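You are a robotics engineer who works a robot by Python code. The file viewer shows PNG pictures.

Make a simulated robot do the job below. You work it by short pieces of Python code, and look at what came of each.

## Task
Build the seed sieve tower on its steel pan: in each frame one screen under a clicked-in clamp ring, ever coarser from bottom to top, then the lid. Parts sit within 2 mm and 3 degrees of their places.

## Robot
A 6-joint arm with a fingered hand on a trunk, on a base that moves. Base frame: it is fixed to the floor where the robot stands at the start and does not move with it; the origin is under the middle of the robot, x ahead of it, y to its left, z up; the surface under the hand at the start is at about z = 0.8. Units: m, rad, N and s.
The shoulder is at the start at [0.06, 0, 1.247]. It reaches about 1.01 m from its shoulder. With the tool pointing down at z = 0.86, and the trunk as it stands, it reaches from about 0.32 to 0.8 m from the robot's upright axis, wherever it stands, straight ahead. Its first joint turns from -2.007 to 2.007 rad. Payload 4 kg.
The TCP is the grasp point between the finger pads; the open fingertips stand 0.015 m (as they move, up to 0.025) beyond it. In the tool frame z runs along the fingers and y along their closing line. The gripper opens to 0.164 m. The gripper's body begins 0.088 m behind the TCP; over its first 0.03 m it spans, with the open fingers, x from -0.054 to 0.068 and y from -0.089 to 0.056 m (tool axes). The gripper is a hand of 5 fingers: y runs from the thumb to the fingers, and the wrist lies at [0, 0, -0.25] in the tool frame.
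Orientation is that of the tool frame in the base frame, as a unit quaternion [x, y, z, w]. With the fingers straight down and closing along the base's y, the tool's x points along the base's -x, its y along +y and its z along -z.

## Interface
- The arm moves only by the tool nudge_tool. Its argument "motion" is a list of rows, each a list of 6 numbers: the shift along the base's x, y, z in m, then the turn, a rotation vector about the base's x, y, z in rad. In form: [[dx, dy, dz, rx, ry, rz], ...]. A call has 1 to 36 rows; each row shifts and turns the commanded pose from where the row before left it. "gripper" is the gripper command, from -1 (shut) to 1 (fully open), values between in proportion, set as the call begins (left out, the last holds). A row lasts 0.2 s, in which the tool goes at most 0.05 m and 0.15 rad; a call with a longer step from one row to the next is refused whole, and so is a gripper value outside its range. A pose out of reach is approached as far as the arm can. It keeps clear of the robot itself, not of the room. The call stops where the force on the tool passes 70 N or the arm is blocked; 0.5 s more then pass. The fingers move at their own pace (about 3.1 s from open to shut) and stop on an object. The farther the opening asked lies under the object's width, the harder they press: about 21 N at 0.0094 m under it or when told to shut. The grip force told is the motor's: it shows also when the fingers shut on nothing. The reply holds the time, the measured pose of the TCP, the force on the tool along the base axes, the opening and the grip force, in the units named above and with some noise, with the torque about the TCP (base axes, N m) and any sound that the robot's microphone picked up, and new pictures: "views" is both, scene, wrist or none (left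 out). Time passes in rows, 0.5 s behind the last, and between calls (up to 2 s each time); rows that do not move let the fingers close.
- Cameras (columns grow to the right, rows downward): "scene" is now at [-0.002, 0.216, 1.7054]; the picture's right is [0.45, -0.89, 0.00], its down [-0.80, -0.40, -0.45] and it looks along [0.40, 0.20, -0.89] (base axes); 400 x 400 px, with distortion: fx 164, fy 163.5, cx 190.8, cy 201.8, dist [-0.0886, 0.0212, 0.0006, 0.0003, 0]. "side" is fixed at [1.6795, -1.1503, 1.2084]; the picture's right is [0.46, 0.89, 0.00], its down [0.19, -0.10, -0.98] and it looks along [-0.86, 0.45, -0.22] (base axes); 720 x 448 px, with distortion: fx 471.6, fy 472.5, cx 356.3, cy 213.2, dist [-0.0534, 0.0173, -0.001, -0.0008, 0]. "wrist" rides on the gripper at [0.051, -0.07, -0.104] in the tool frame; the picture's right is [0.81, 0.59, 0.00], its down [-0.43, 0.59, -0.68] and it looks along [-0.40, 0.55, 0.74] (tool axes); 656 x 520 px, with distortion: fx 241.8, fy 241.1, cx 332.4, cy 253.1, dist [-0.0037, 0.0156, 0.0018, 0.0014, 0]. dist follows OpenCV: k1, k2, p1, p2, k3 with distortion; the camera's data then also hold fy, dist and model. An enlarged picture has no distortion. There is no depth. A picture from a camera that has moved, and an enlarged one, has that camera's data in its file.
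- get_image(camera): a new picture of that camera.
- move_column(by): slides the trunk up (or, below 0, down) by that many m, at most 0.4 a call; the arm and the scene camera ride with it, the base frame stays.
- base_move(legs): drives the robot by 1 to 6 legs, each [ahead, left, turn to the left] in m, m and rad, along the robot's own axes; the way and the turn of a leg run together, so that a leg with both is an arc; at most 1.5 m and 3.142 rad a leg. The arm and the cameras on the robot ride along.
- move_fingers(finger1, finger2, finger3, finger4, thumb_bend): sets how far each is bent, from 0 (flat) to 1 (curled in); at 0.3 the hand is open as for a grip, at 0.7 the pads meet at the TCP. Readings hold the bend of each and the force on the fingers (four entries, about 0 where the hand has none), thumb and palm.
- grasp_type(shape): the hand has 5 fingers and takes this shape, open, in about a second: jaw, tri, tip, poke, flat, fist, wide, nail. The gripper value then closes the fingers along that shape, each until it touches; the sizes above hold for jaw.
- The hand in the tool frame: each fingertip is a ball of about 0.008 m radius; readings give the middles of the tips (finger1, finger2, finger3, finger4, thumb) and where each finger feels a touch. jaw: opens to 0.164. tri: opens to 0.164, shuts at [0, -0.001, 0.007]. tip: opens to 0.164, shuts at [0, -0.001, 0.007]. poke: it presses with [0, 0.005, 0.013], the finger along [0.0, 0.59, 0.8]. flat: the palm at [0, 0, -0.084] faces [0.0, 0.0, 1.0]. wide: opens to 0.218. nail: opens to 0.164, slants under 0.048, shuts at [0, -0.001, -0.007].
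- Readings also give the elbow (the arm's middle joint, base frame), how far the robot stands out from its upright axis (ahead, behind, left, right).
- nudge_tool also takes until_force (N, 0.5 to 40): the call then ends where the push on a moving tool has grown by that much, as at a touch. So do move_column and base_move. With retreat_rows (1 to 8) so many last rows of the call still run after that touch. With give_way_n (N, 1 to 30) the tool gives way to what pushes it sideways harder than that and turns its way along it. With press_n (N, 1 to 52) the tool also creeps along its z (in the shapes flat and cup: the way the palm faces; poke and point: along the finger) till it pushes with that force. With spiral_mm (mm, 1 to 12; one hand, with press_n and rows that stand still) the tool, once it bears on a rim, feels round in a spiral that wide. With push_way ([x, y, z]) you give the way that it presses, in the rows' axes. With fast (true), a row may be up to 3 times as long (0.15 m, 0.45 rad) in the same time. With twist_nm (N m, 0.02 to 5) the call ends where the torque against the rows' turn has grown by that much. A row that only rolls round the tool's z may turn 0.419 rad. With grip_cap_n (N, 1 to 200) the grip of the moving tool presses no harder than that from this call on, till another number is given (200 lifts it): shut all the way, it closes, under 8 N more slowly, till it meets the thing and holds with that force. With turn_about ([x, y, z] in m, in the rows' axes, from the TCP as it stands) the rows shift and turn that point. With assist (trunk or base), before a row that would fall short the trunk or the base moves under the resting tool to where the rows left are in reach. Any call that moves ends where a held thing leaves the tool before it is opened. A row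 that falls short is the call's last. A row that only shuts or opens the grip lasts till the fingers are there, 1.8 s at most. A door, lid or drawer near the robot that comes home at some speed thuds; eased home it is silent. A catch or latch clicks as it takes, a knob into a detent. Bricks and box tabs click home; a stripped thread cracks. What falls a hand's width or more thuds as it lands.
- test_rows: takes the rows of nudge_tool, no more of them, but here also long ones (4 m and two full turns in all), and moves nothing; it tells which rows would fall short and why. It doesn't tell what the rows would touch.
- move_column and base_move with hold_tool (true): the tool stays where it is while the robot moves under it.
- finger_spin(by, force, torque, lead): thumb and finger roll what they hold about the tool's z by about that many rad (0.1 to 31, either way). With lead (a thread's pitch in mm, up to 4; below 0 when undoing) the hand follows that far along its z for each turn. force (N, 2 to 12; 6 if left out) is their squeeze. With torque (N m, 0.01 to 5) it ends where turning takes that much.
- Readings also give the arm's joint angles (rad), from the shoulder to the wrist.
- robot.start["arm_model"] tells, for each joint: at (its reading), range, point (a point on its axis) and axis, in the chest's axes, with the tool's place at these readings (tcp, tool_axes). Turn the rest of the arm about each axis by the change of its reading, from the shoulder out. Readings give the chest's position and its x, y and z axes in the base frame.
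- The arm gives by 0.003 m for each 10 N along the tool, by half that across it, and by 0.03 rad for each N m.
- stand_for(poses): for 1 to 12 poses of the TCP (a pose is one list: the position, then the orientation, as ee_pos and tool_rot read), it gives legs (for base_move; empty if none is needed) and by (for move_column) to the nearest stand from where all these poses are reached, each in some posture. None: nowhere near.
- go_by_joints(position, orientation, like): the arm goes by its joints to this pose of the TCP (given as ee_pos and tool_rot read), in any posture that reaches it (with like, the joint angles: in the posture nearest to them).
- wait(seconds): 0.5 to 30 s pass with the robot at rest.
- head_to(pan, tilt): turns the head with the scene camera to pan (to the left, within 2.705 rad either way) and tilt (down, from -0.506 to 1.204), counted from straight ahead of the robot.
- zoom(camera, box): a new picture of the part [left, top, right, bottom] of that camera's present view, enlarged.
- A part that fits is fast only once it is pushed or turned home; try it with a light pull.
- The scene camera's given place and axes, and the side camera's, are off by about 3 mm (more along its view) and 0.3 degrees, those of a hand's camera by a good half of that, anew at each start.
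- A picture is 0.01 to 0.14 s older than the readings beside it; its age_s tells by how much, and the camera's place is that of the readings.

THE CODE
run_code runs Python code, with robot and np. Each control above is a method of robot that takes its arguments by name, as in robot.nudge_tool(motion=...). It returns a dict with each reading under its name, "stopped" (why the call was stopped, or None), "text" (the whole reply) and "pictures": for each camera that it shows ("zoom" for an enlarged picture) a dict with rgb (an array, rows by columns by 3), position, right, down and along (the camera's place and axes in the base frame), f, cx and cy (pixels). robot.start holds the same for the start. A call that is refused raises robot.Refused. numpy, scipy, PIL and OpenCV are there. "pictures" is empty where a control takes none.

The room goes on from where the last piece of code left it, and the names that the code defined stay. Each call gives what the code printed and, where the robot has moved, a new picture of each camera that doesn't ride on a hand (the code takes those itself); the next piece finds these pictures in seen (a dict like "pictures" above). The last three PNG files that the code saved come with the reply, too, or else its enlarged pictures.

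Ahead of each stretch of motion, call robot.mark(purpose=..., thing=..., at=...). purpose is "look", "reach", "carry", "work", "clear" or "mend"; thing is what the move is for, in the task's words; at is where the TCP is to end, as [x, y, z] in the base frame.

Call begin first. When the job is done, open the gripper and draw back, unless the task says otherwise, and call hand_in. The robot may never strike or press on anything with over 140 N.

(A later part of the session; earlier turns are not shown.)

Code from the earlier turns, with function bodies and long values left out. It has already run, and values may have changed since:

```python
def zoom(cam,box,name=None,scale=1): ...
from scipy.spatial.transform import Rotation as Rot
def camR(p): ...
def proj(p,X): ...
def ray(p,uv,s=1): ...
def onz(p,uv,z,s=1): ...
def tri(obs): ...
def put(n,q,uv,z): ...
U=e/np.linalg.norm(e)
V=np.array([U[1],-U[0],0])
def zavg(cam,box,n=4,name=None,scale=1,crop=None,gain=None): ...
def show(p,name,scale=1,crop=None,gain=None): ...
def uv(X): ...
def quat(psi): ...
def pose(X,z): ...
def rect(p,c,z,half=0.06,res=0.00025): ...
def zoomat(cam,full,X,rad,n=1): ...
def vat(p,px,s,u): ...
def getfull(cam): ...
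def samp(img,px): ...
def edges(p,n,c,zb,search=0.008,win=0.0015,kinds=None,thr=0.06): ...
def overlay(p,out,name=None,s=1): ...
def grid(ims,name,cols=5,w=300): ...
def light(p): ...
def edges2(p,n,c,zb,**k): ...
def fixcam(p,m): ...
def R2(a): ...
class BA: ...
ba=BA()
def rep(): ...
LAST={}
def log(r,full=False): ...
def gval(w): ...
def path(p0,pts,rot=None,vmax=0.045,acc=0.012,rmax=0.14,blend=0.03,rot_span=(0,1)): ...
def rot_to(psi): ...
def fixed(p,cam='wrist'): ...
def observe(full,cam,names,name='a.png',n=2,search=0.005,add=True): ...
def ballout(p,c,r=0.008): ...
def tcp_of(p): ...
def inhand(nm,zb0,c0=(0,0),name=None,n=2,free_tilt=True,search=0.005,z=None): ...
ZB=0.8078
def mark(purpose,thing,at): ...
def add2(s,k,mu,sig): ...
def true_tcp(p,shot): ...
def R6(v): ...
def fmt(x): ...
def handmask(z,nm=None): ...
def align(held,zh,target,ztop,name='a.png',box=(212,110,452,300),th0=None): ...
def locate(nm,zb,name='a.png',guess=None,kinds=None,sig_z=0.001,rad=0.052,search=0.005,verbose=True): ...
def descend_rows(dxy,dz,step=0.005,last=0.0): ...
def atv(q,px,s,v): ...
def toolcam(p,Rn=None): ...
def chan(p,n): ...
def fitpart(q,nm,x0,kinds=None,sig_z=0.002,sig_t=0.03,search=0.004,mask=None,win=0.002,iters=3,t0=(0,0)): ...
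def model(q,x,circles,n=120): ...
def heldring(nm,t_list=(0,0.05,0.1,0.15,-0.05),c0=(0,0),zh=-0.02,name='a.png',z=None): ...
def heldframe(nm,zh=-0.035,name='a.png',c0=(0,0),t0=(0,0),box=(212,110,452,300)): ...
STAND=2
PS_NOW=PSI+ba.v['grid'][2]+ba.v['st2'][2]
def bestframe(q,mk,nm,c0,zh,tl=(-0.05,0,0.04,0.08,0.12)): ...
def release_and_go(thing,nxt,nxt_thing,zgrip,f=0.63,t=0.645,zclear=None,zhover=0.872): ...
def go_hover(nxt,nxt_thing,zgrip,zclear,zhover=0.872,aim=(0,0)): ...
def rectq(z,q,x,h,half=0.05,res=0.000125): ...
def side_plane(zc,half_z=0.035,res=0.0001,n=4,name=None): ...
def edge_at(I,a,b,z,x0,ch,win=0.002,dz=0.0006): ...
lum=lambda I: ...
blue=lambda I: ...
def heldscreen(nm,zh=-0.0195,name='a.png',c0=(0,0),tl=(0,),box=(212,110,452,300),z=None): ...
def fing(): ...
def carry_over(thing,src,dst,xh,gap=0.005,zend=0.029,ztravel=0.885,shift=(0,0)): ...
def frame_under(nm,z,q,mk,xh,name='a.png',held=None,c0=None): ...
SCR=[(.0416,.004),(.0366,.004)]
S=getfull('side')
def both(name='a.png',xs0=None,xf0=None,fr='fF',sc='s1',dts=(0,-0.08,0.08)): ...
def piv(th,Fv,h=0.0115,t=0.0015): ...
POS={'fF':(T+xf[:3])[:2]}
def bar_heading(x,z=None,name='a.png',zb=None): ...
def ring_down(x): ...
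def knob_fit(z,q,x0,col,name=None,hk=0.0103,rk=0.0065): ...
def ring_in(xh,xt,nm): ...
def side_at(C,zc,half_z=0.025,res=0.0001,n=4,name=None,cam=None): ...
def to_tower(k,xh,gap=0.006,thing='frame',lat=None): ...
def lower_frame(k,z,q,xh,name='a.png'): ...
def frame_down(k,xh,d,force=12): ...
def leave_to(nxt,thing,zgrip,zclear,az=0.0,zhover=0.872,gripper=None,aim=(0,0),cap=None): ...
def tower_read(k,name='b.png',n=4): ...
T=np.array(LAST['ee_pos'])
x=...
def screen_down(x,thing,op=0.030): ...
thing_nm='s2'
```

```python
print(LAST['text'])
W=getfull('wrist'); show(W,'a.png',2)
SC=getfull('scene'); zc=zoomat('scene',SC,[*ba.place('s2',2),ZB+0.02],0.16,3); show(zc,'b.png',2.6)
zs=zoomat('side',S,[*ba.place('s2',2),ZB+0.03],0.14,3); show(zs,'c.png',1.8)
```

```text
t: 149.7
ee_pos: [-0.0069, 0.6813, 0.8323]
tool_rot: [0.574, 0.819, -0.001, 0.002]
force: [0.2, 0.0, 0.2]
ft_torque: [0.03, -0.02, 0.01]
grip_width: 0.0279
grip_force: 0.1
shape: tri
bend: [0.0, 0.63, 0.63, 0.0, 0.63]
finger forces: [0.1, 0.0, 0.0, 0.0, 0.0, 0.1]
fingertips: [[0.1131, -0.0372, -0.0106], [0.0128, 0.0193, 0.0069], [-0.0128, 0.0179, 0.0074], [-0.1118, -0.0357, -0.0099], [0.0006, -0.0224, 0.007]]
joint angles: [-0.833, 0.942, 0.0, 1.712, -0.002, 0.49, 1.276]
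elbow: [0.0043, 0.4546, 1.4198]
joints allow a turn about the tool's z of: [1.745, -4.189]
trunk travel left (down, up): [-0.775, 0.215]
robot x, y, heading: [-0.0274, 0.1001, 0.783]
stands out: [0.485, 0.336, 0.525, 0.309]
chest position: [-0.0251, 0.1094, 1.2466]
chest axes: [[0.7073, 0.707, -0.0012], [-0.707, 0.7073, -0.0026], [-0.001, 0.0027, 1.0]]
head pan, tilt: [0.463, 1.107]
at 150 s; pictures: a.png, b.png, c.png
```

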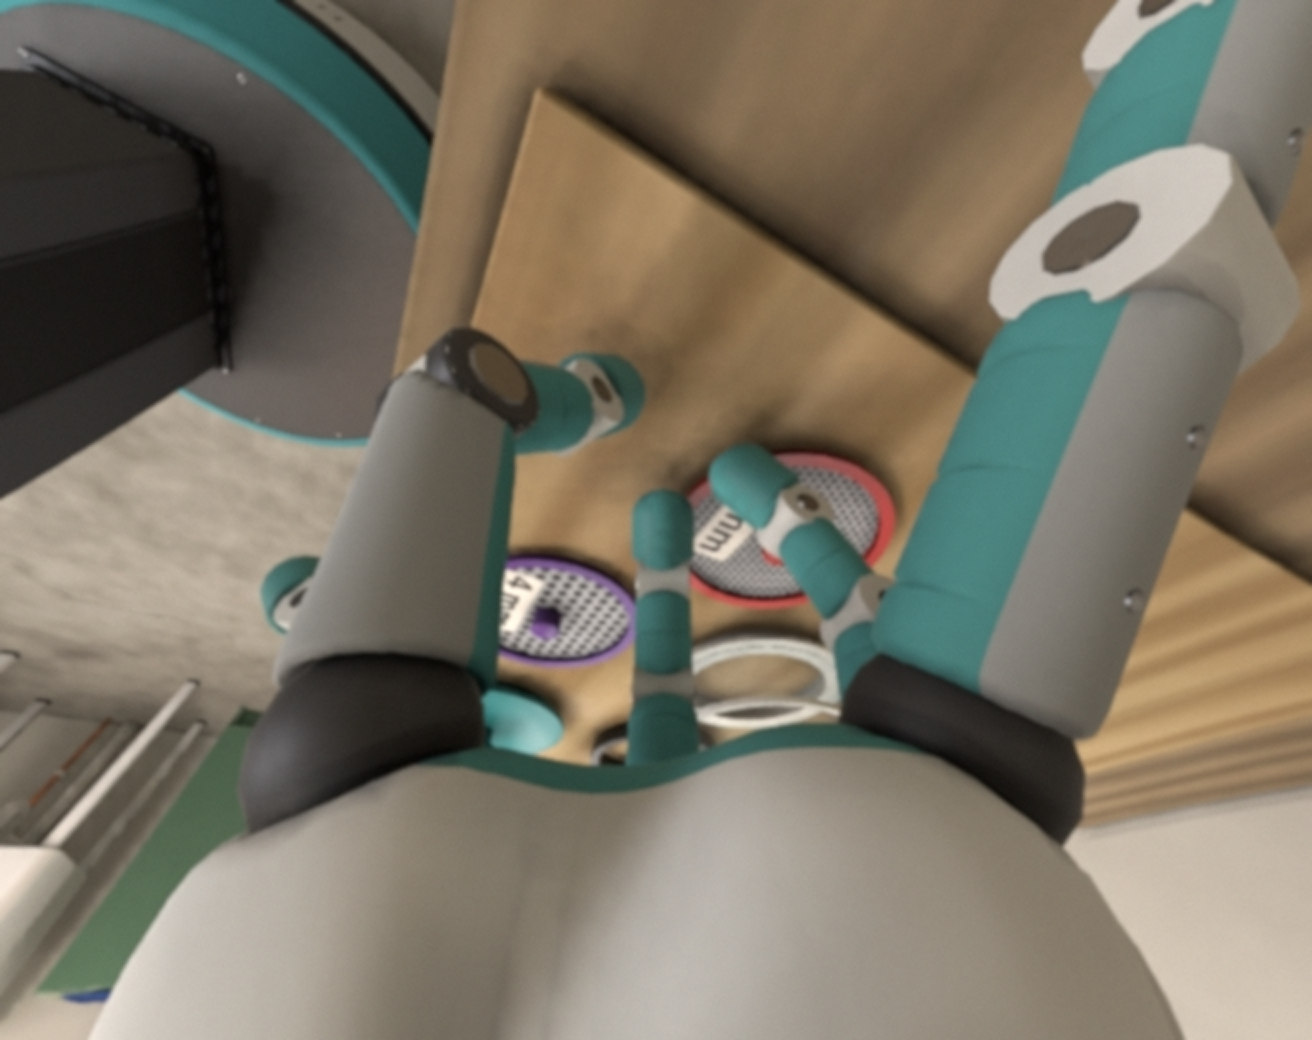

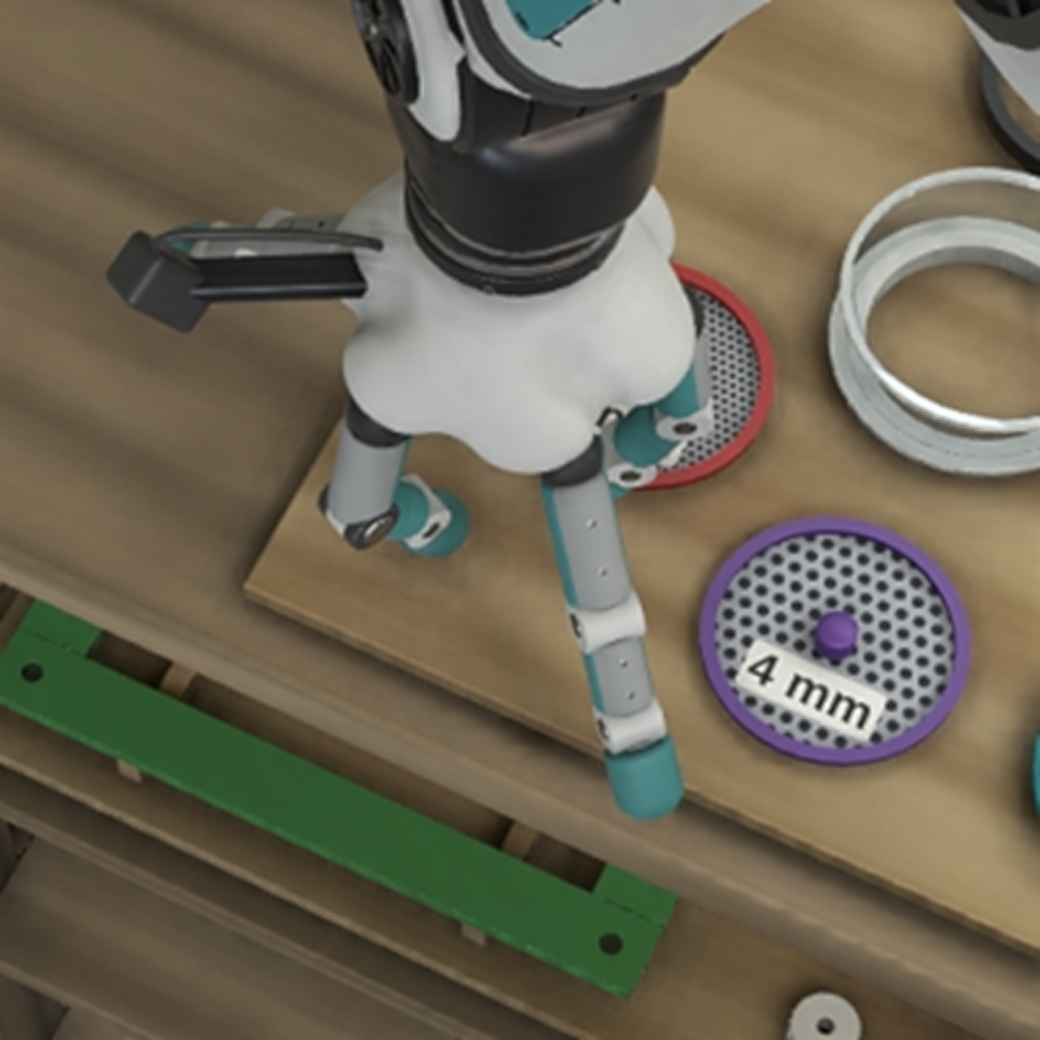

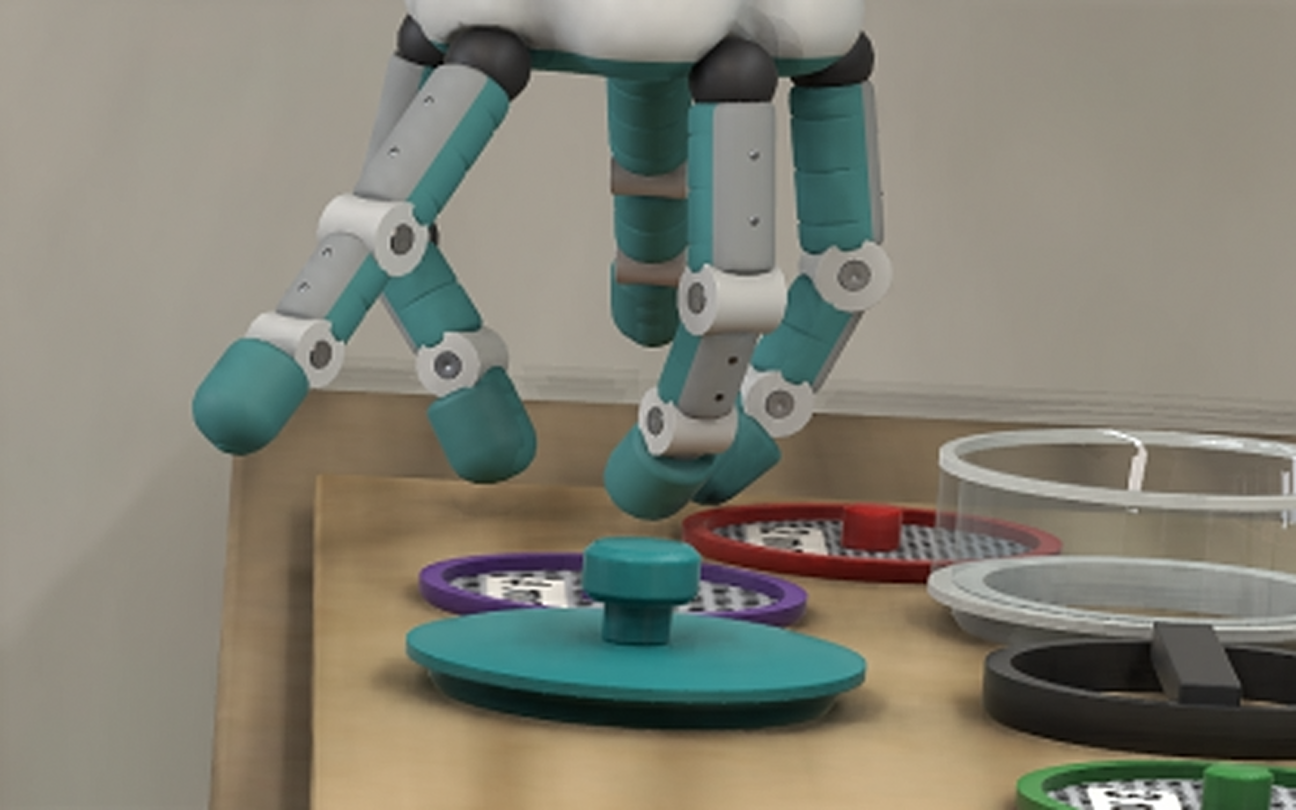

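```python
T=np.array(LAST['ee_pos'])
px=np.array([[788/2,528/2]]); X=onz(W,px,ZB+0.004)[0]; print(X, uv(X))
x=locate('s2',ZB,guess=X[:2],search=0.008)
POS['s2']=T[:2]+x[:2]; print(uv(np.r_[POS['s2'],0]))
# are the other parts where they were?
SC=getfull('scene'); zc=zoomat('scene',SC,[0.28,0.62,ZB+0.02],0.30,3)
ov=[]
for n in ['rA','rB','rC','rD','fA','fB','fC','fD','s2','s3','s4','s6','lid']:
    c=ba.place(n,2); t=np.linspace(0,2*np.pi,40); r,h={'r':(.0415,.01),'f':(.047,.038),'s':(.0414,.004),'l':(.047,.01)}[n[0]]
    ov.append(('',proj(zc,np.c_[c[0]+r*np.cos(t),c[1]+r*np.sin(t),ZB+h+0*t])))
overlay(zc,ov,'b.png',2.6)
```

```text
[0.0429 0.7134 0.8118] [[0.4804 0.5292 0.8118]]
s2 from TCP u,v,z mm [-20.4  60.8 -24.7] tilt deg [-0. -0.] 0.38 [('so', 45), ('si', 26), ('sob', 27)] | against plan uv [-8.6  2.8]
[[0.4718 0.532  0.    ]]
at 150 s; pictures: a.png, b.png
```

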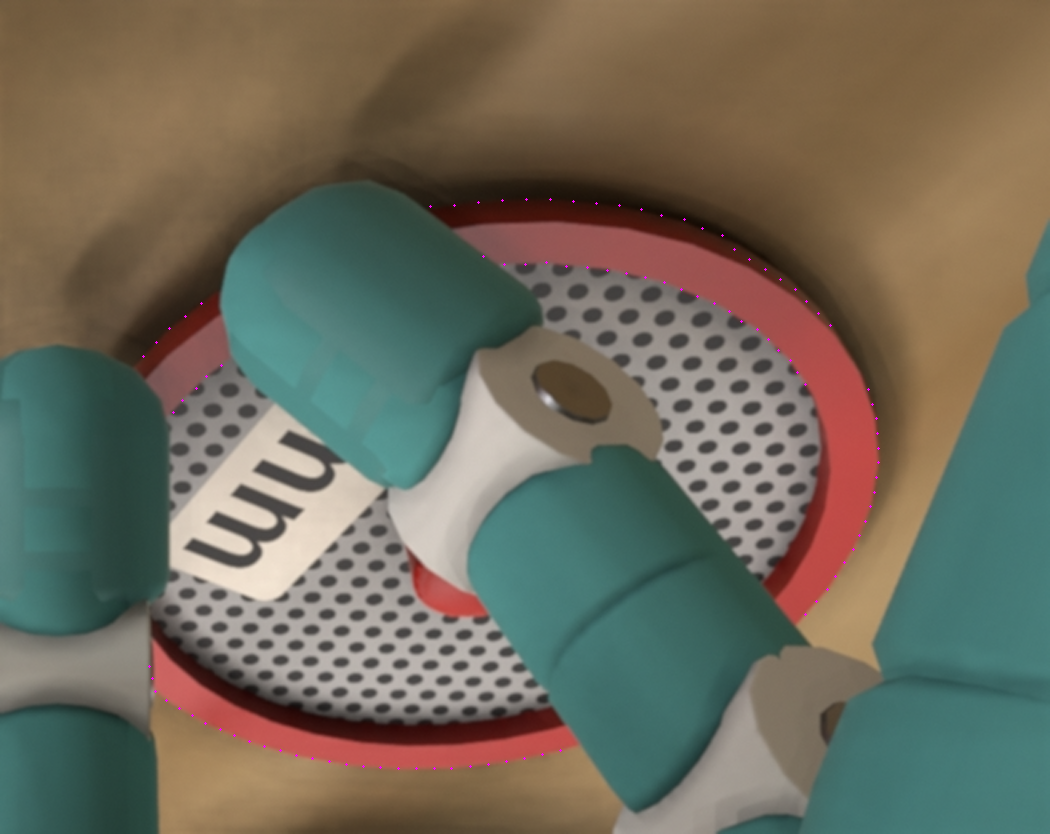

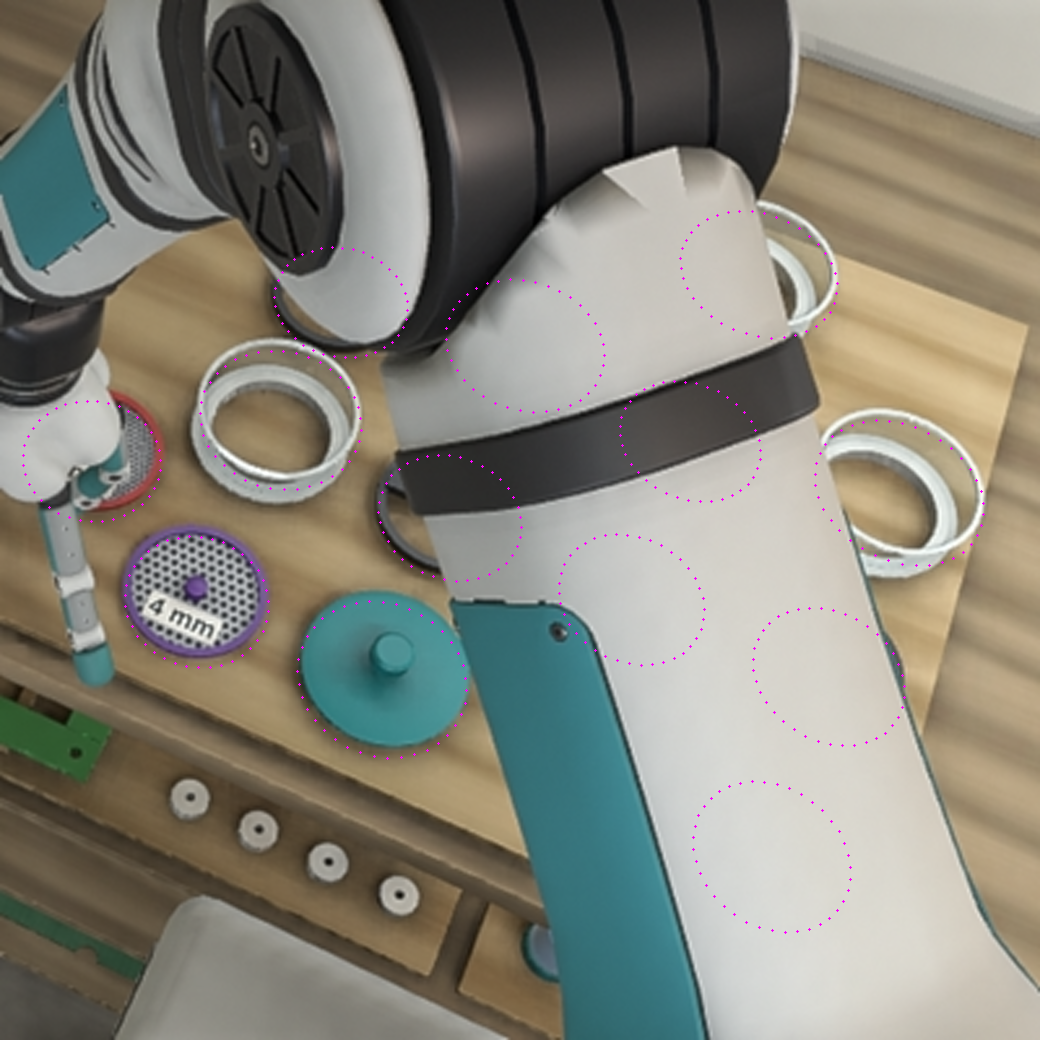

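```python
T=np.array(LAST['ee_pos']); c=POS['s2']
mark('mend','2 mm screen',[*c,0.8256])
rows=path(T,[[*T[:2],0.846],[*c,0.846],[*c,0.834]],rot=rot_to(PS_NOW-np.radians(47)),acc=0.004,vmax=0.02,blend=0.012,rot_span=(0.05,0.85))
print(len(rows),robot.test_rows(motion=rows)['text'].split('\n')[0])
log(robot.nudge_tool(motion=rows)); print(LAST['bend'])
xh,z,q,mk=heldscreen('s2',zh=ZB-LAST['ee_pos'][2])
```

```text
9 every row is in reach
t: 151.8 | ee_pos: [0.0506, 0.7089, 0.8353] | force: [0.5, -0.4, 0.2] | ft_torque: [-0.04, -0.01, 0.0] | grip_width: 0.0279 | grip_force: 0.1 | finger forces: [0.0, 0.0, 0.0, 0.0, 0.1, 0.0] | joints allow a turn about the tool's z of: [1.396, -4.538]
[0.0, 0.63, 0.63, 0.0, 0.63]
s2 held u,v,z mm [ -0.9   0.  -27.4] tilt deg [-0.1 -0.1] 0.45 [40, 35, 38]
at 152 s; pictures: scene, side, a.png
```

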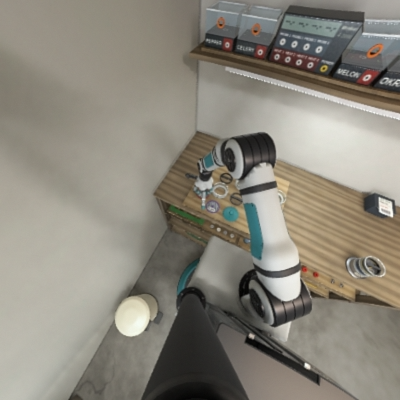

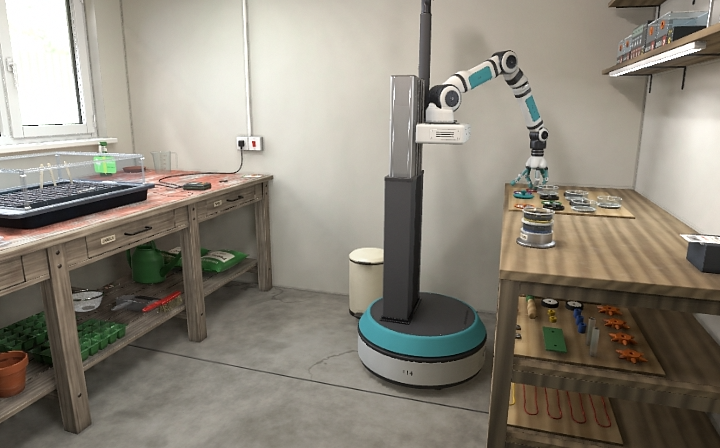

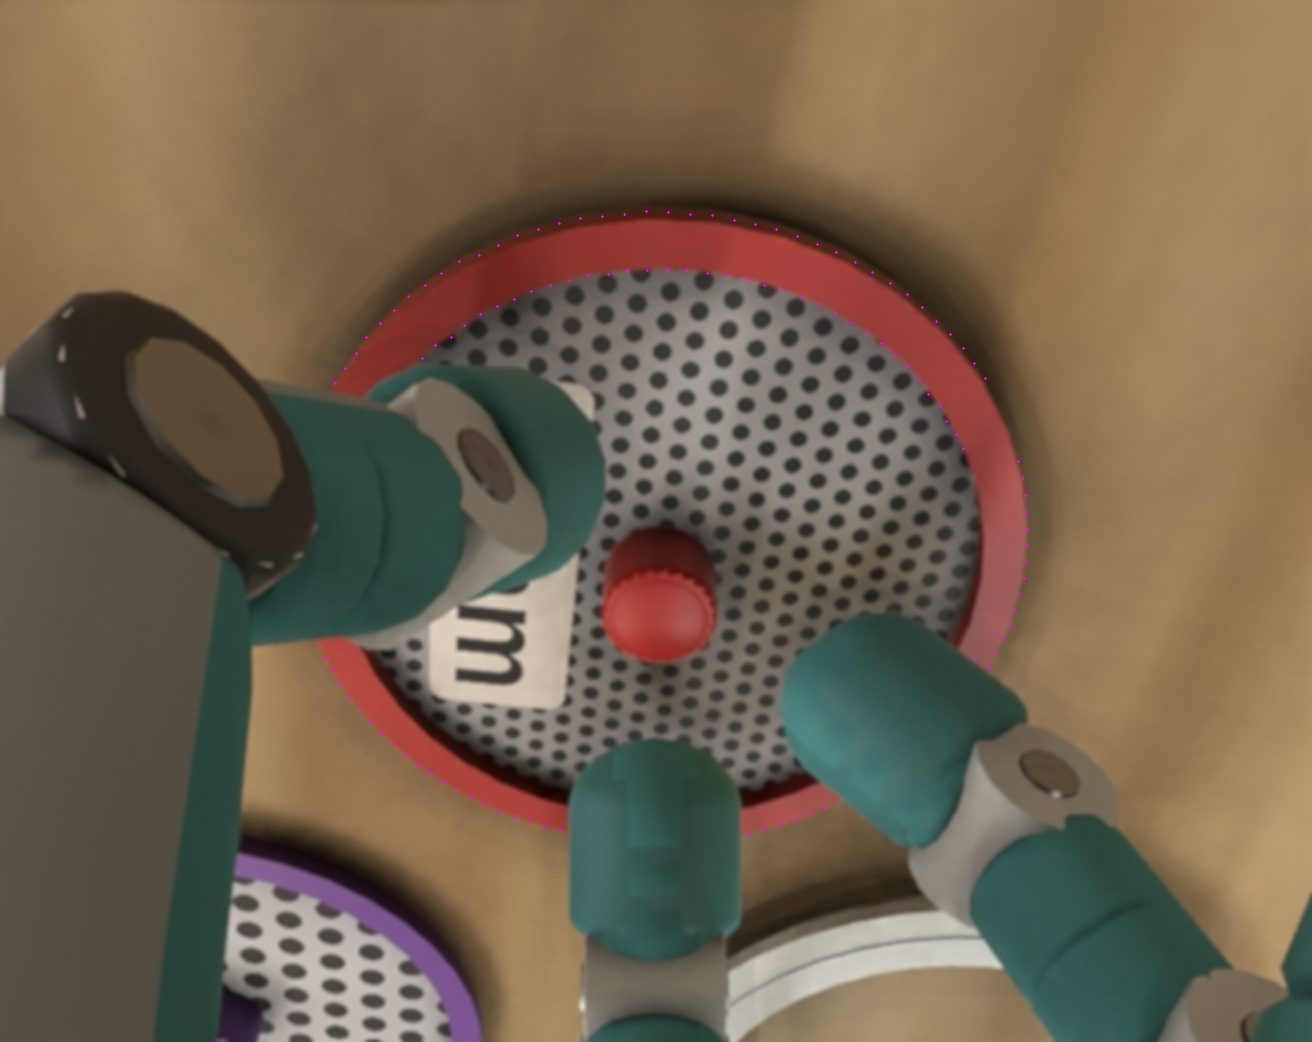

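```python
def screen_grip(xh,nm,thing):
    T=np.array(LAST['ee_pos']); d=xh[:2]; dz=xh[2]+0.0178
    if np.linalg.norm(d)<0.0008: d=d*0
    mark('reach',thing,T+[*d,dz])
    n=max(1,int(np.ceil((-dz-0.002)/0.004)))
    rows=[R6([*(d/n),(dz+0.002)/n])]*n+[R6([0,0,-0.0012])]*5
    log(robot.nudge_tool(motion=rows,until_force=2.5))
    z0=LAST['ee_pos'][2]
    if abs(z0-(T[2]+dz))>0.003: print('unexpected height',z0,T[2]+dz); return None
    log(robot.nudge_tool(motion=[R6([0,0,0])]*3,gripper=-1,grip_cap_n=10)); print(LAST['bend'],LAST['fingertips'])
    xh,z,q,mk=heldscreen(nm,zh=-0.019)
    return xh
xh=screen_grip(xh,'s2','2 mm screen')
```

```text
t: 153.1 | ee_pos: [0.0501, 0.7094, 0.8275] | force: [0.3, -0.1, 1.1] | ft_torque: [0.0, 0.01, 0.0] | grip_width: 0.0281 | grip_force: 0.1 | finger forces: [0.0, 0.3, 0.2, 0.1, 0.1, 0.1] | touch: [-, [0.015, 0.0149, 0.016], -, -, -] | joints allow a turn about the tool's z of: [1.396, -4.538] | stopped in row 4: the force on the tool changed by as much as was asked; the commanded pose now lies on the row's line, as far along as the tool got
t: 154.2 | ee_pos: [0.0521, 0.7098, 0.8277] | force: [0.6, 1.2, 2.5] | mean force: [0.26, -0.07, 1.86] | ft_torque: [0.01, -0.08, -0.01] | grip_width: 0.0048 | grip_force: 9.7 | finger forces: [0.0, 3.6, 1.8, 0.0, 3.0, 0.0] | touch: [-, [0.0046, 0.0055, 0.0109], [-0.0044, 0.0046, 0.0077], -, [-0.0001, -0.0066, 0.0075]] | joints allow a turn about the tool's z of: [1.396, -4.538]
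[0.0, 0.67, 0.67, 0.0, 0.69] [[0.1131, -0.0372, -0.0106], [0.0072, 0.0107, 0.0076], [-0.008, 0.0098, 0.0077], [-0.1114, -0.0361, -0.0092], [-0.0006, -0.0123, 0.0081]]
s2 held u,v,z mm [  0.5  -0.9 -20.2] tilt deg [ 0.1 -0.1] 0.5 [39, 41, 38]
at 154 s; pictures: scene, side, a.png
```

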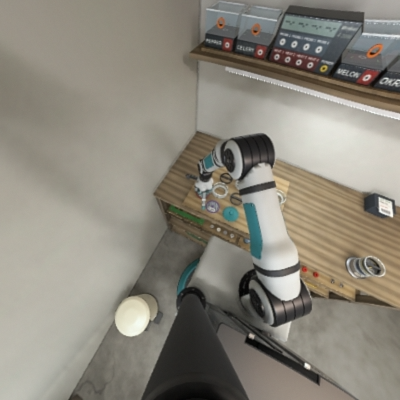

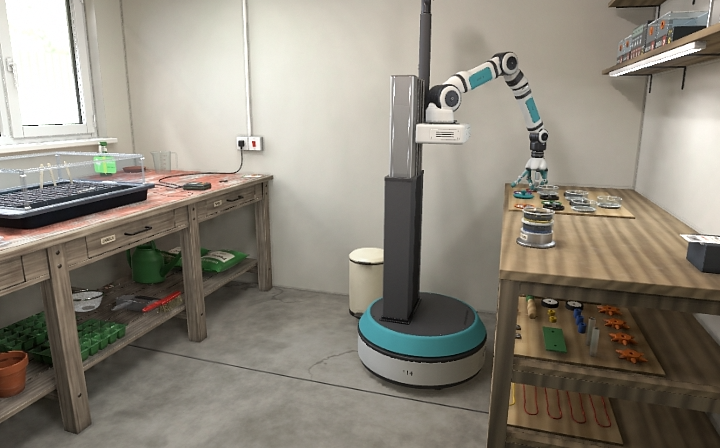

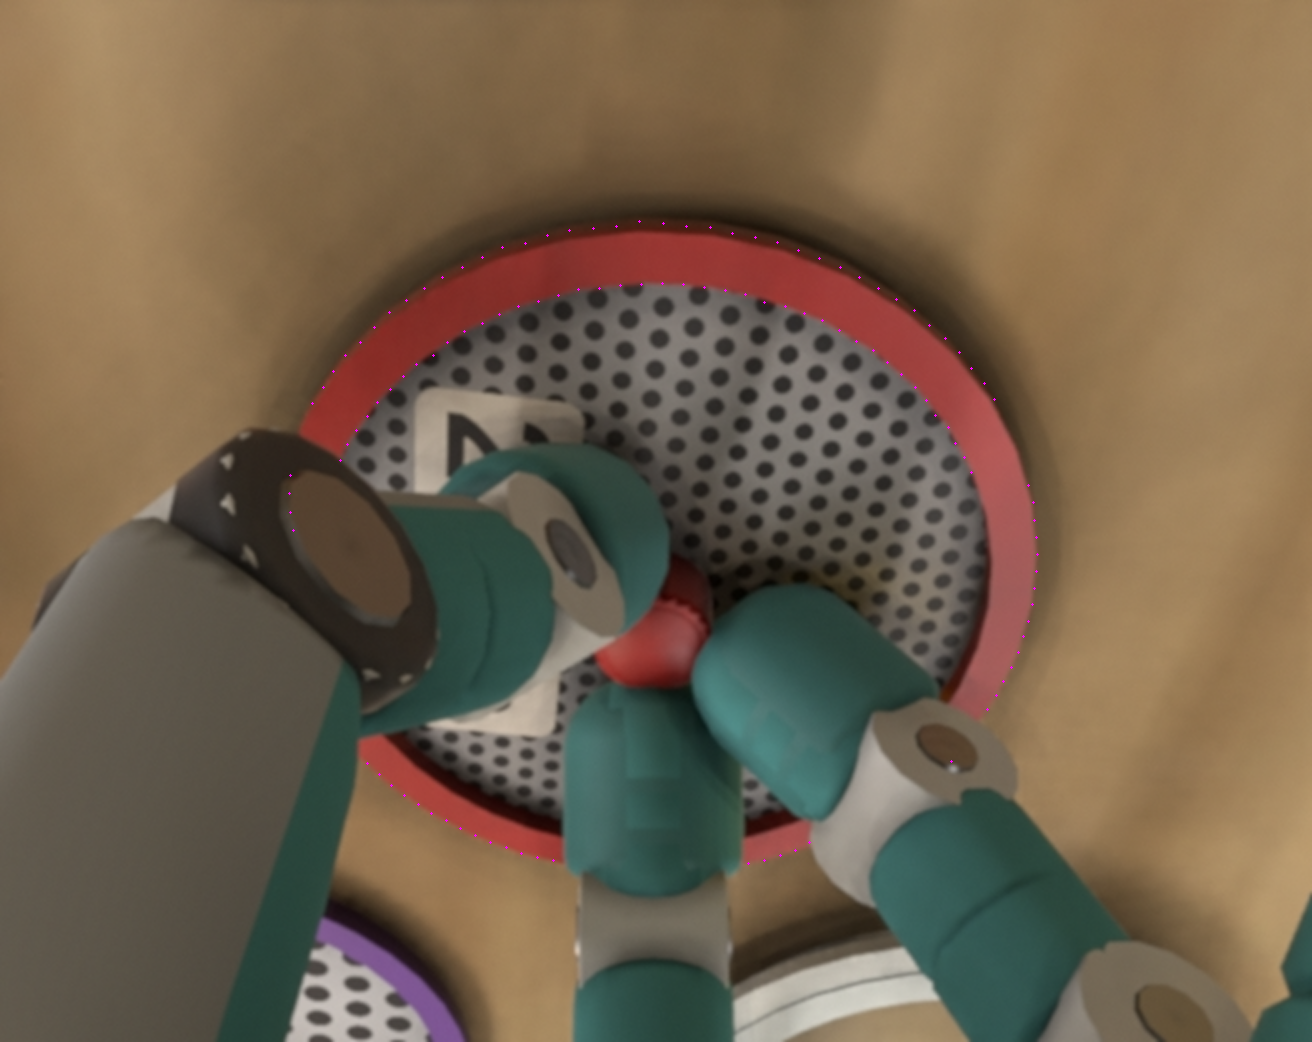

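```python
T=np.array(LAST['ee_pos']); c=ba.place('fD',2)
mark('carry','2 mm screen',[*c,0.8384])
log(robot.nudge_tool(motion=[R6([0,0,0.002]),R6([0,0,0.004]),R6([0,0,0.004])])); print(LAST['bend'],LAST['fingertips'])
xh,z,q,mk=heldscreen('s2',zh=-0.0205)
```

```text
t: 155.3 | ee_pos: [0.0515, 0.7089, 0.8365] | force: [0.0, 0.6, -0.1] | ft_torque: [-0.01, -0.03, 0.0] | grip_width: 0.0071 | grip_force: 9.3 | finger forces: [0.1, 6.1, 6.9, 0.0, 9.2, 0.0] | touch: [-, [0.0043, 0.0041, 0.0068], [-0.0036, 0.0047, 0.008], -, [-0.0001, -0.0071, 0.0069]] | joints allow a turn about the tool's z of: [1.396, -4.538]
[0.23, 0.68, 0.68, 0.19, 0.68] [[0.094, -0.0312, 0.0032], [0.0077, 0.0091, 0.0067], [-0.0072, 0.0093, 0.0071], [-0.0962, -0.0316, 0.0016], [0.0001, -0.0123, 0.0064]]
s2 held u,v,z mm [  0.7  -0.6 -19.8] tilt deg [-0.3  0.3] 0.7 [40, 41, 39]
at 155 s; pictures: scene, side, a.png
```

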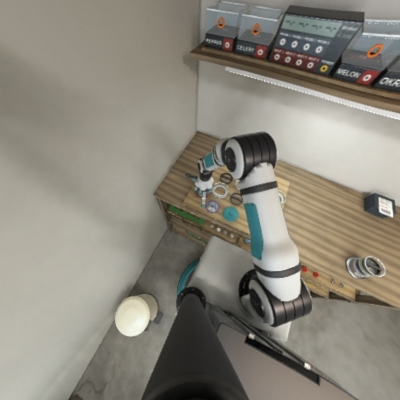

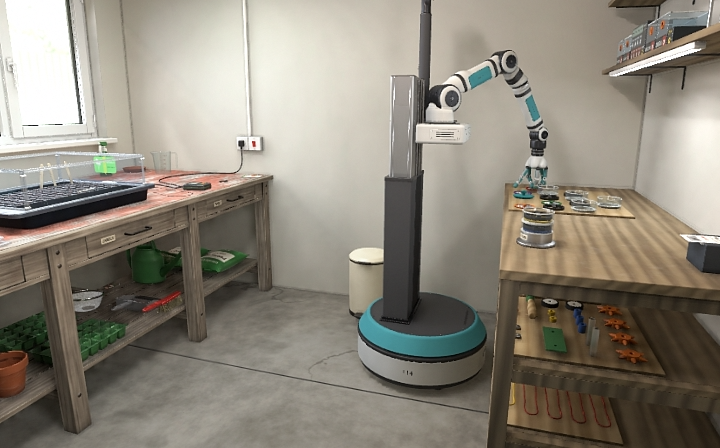

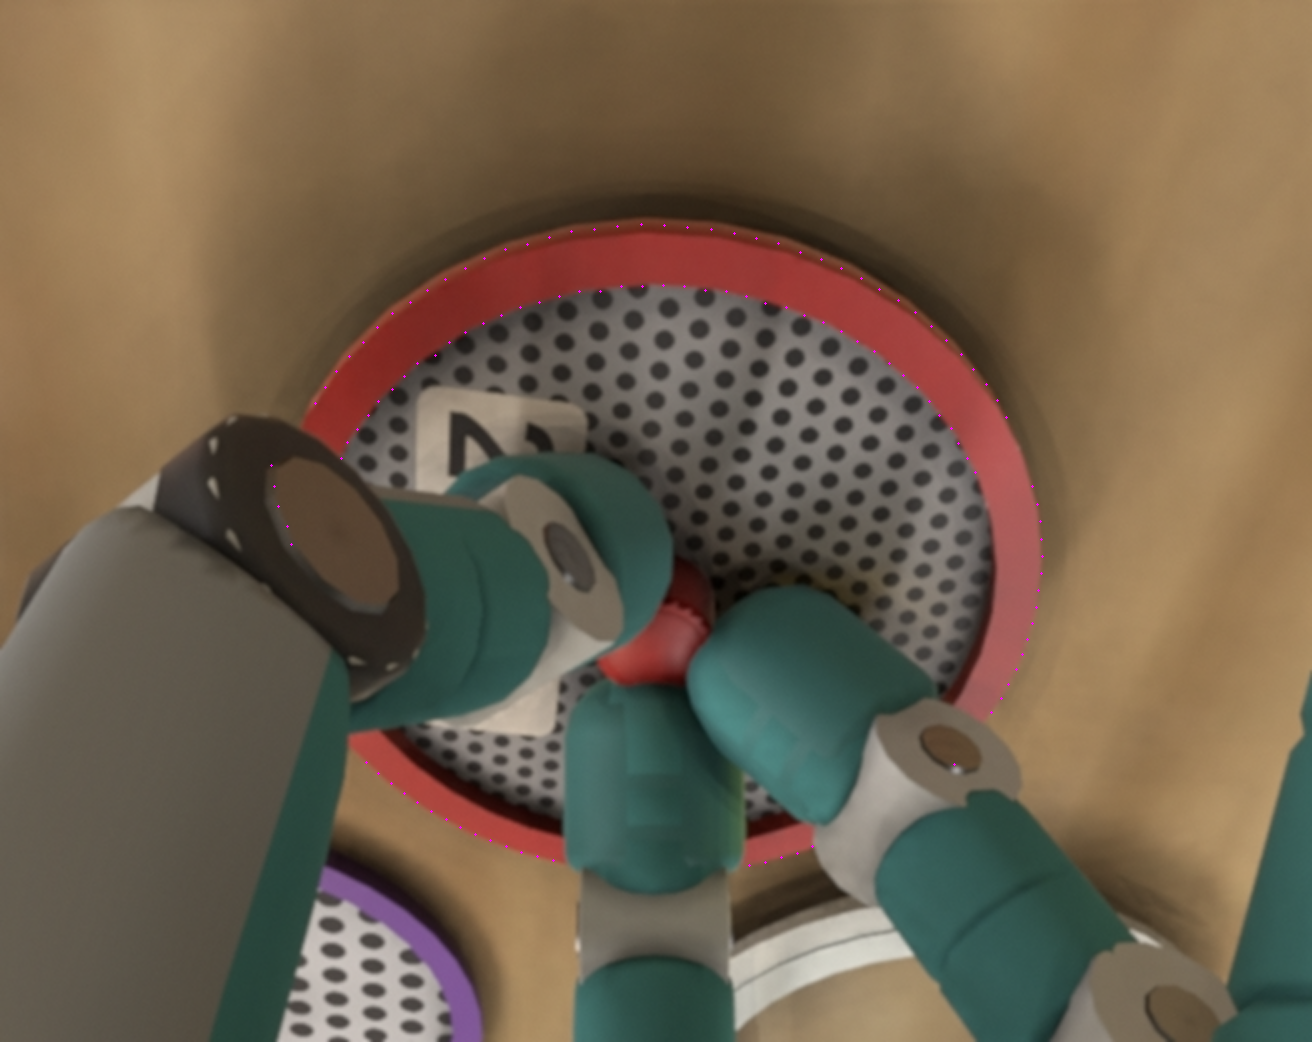

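```python
def carry_screen(thing,dst,xh,az=0.0,gap=0.004,ztravel=0.880):
    now=np.array(LAST['ee_pos']); rot=rot_to(PS_NOW-az); xr=Rot.from_rotvec(rot).apply(np.r_[xh[:2],0])[:2]
    c=ba.place(dst,STAND)-xr; tgt=np.r_[c,ZB+0.038+gap-xh[2]+0.001]
    mark('carry',thing,[*c,ZB+0.0302])
    rows=path(now,[[*now[:2],ztravel],[*c,ztravel],tgt],rot=rot,acc=0.006,vmax=0.035,blend=0.012,rot_span=(0.1,0.95))
    t=robot.test_rows(motion=rows)['text'].split('\n')[0]; print(len(rows),t); assert t.startswith('every')
    log(robot.nudge_tool(motion=rows)); print(LAST['bend']); return xr
xr=carry_screen('2 mm screen','fD',xh)
xh,z,q,mk=heldscreen('s2',zh=xh[2],c0=xr,name=None)
xt,d=frame_under('fD',z,q,mk,xh,held=SCR)
```

```text
12 every row is in reach
t: 158.1 | ee_pos: [0.157, 0.6835, 0.8717] | force: [0.2, 0.1, 0.1] | ft_torque: [-0.03, 0.01, 0.01] | grip_width: 0.0071 | grip_force: 10.1 | finger forces: [0.0, 6.1, 6.7, 0.0, 9.2, 0.0] | touch: [-, [0.0049, 0.0051, 0.0063], [-0.0042, 0.0058, 0.008], -, [-0.0002, -0.0076, 0.0077]] | joints allow a turn about the tool's z of: [2.443, -3.491]
[0.27, 0.68, 0.68, 0.18, 0.68]
s2 held u,v,z mm [  0.1  -1.1 -19.8] tilt deg [0. 1.] 0.56 [41, 42, 38]
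fD u,v,z mm [  1.5  -2.2 -64.2] tilt deg [0. 0.] 0.68 [32, 32, 34] d uv mm [ 1.4 -1.1] gap 6.4
at 158 s; pictures: scene, side, a.png
```

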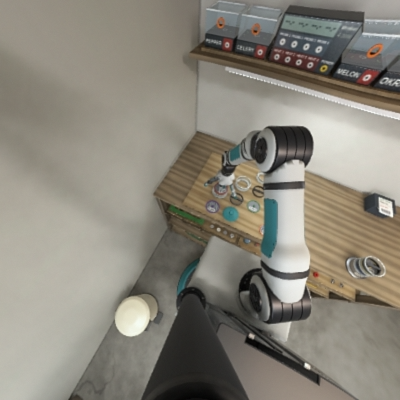

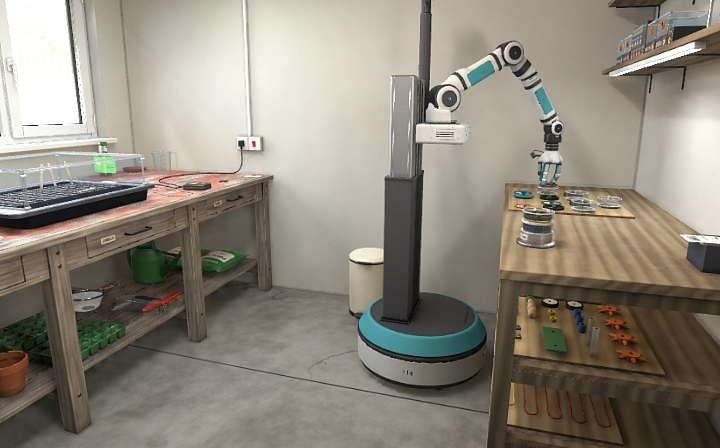

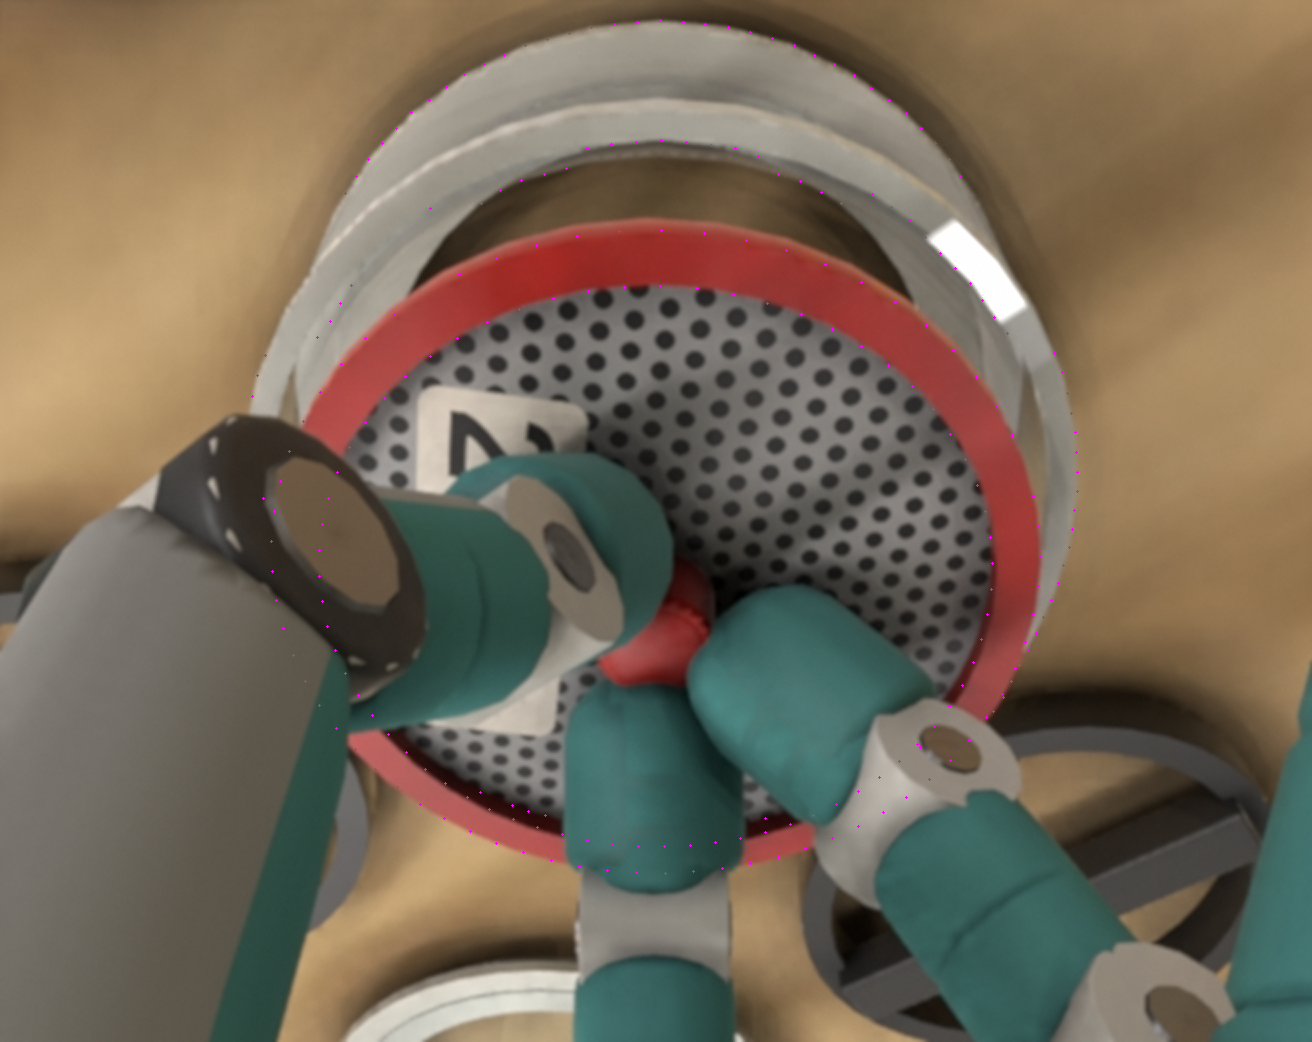

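```python
def screen_in(nm,fr,thing,xh,xt,stop=0.003):
    T=np.array(LAST['ee_pos']); d=xt[:2]-xh[:2]-V[:2]*0.0002; dz=xt[2]+0.010-xh[2]
    mark('carry',thing,T+[*d,dz])
    rows=[R6([*(d*0.6),-0.001]),R6([*(d*0.4),-0.002]),R6([0,0,-0.004])]; rem=dz+0.007+stop; n=int(np.ceil(-rem/0.005)); rows+=[R6([0,0,rem/n])]*n
    log(robot.nudge_tool(motion=rows,until_force=3.5))
    xh,z,q,mk=heldscreen(nm,zh=xh[2],c0=xh[:2],name=None)
    xt,d=frame_under(fr,z,q,mk,xh,held=SCR,c0=xh[:2]); return xh,xt
xh,xt=screen_in('s2','fD','2 mm screen',xh,xt)
```

```text
t: 160.2 | ee_pos: [0.1556, 0.6828, 0.8387] | force: [-0.3, -0.5, -0.7] | ft_torque: [0.01, -0.01, -0.01] | grip_width: 0.0071 | grip_force: 10.2 | finger forces: [0.0, 6.0, 6.8, 0.0, 9.2, 0.0] | touch: [-, [0.0041, 0.0054, 0.007], [-0.0031, 0.0051, 0.008], -, [-0.0007, -0.0073, 0.0065]] | joints allow a turn about the tool's z of: [2.443, -3.491]
s2 held u,v,z mm [  0.1  -1.1 -19.9] tilt deg [0.1 1. ] 0.39 [39, 24, 30]
fD u,v,z mm [ -0.2  -1.4 -32. ] tilt deg [0. 0.] 0.47 [39, 35, 35] d uv mm [-0.3 -0.4] gap -25.9
at 160 s; pictures: scene, side, a.png
```

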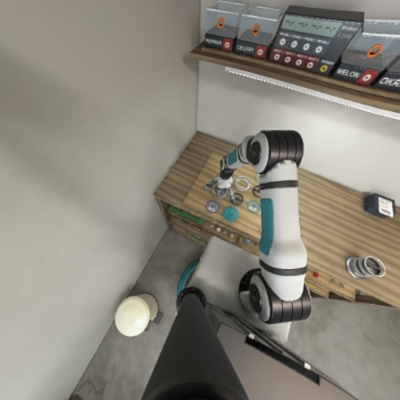

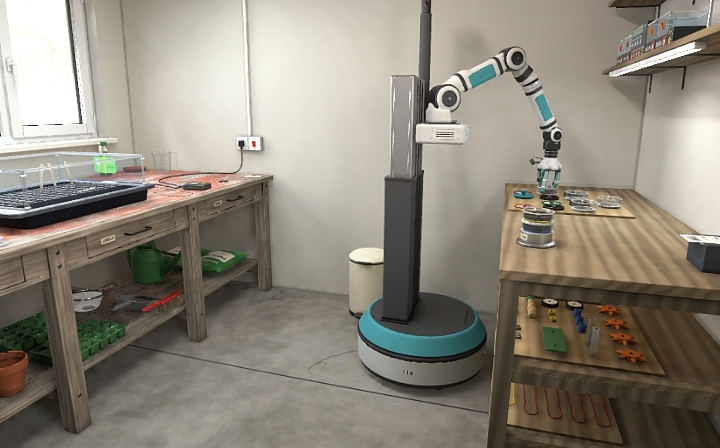

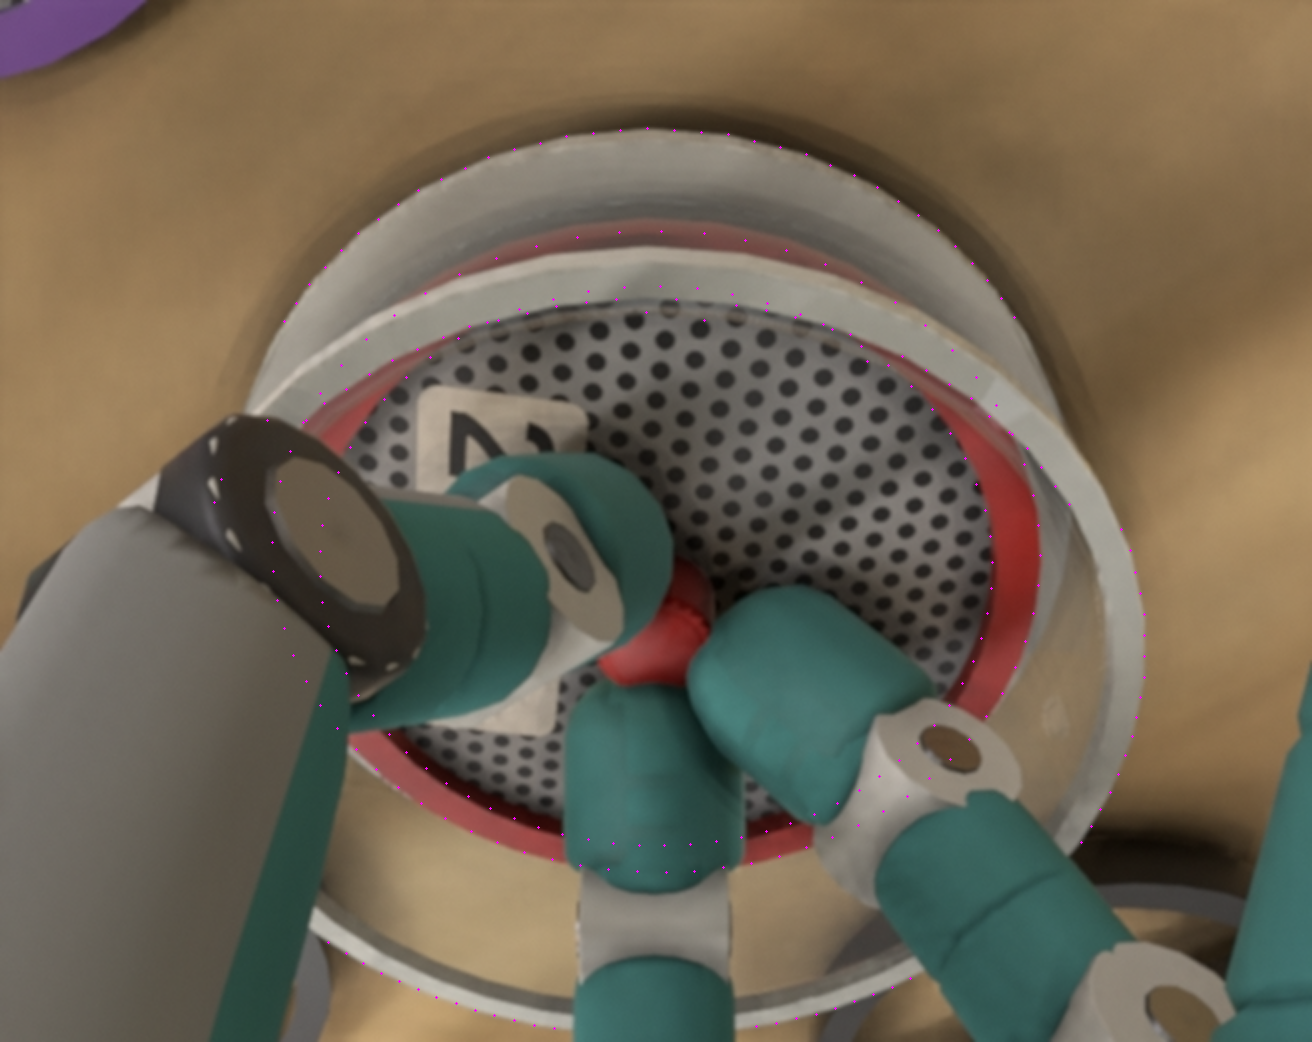

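```python
def screen_set(nm,fr,thing,xh,xt):
    T=np.array(LAST['ee_pos']); d=xt[:2]-xh[:2]-V[:2]*0.0002; dz=xt[2]+0.0098-xh[2]
    rows=[R6([*d,dz*0.5]),R6([0,0,dz*0.5]),R6([0,0,-0.0005])]
    log(robot.nudge_tool(motion=rows,until_force=2.0))
    mark('clear',thing,np.array(LAST['ee_pos'])+[0,0,0.03])
    log(robot.nudge_tool(motion=[R6([0,0,0])]*2,gripper=gval(0.0145))); print(LAST['bend'],LAST['fingertips'])
    xh,z,q,mk=heldscreen(nm,zh=xh[2],c0=xh[:2],name=None)
    xt,d=frame_under(fr,z,q,mk,xh,held=SCR,c0=xh[:2]); POS[fr]=np.array(LAST['ee_pos'][:2])+xt[:2]; return xh,xt
xh,xt=screen_set('s2','fD','2 mm screen',xh,xt)
```

```text
t: 161.1 | ee_pos: [0.1554, 0.6848, 0.8379] | force: [0.6, -0.4, 0.2] | ft_torque: [0.0, -0.05, 0.03] | grip_width: 0.0071 | grip_force: 10.0 | finger forces: [0.0, 6.1, 7.2, 0.0, 9.2, 0.0] | touch: [-, [0.0032, 0.0047, 0.0075], [-0.0043, 0.0048, 0.0084], -, [0.0004, -0.0072, 0.0066]] | joints allow a turn about the tool's z of: [2.443, -3.491]
t: 162.6 | ee_pos: [0.1555, 0.6848, 0.838] | force: [-0.3, -0.4, -0.1] | mean force: [-0.02, 0.23, 0.27] | ft_torque: [0.03, 0.0, 0.02] | grip_width: 0.0133 | grip_force: 0.0 | finger forces: [0.0, 0.0, 0.0, 0.0, 0.1, 0.1] | joints allow a turn about the tool's z of: [2.443, -3.491]
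[0.14, 0.66, 0.66, 0.1, 0.67] [[0.1036, -0.0333, -0.0038], [0.0095, 0.0125, 0.0077], [-0.0091, 0.0127, 0.0071], [-0.1082, -0.0353, -0.0064], [-0.0002, -0.0159, 0.0074]]
s2 held u,v,z mm [ -0.1  -1.1 -20. ] tilt deg [0.  0.1] 0.32 [40, 14, 31]
fD u,v,z mm [ -0.2  -1.3 -29.4] tilt deg [-0.  0.] 0.44 [34, 32, 35] d uv mm [-0.1 -0.2] gap -28.6
at 163 s; pictures: scene, side, a.png
```

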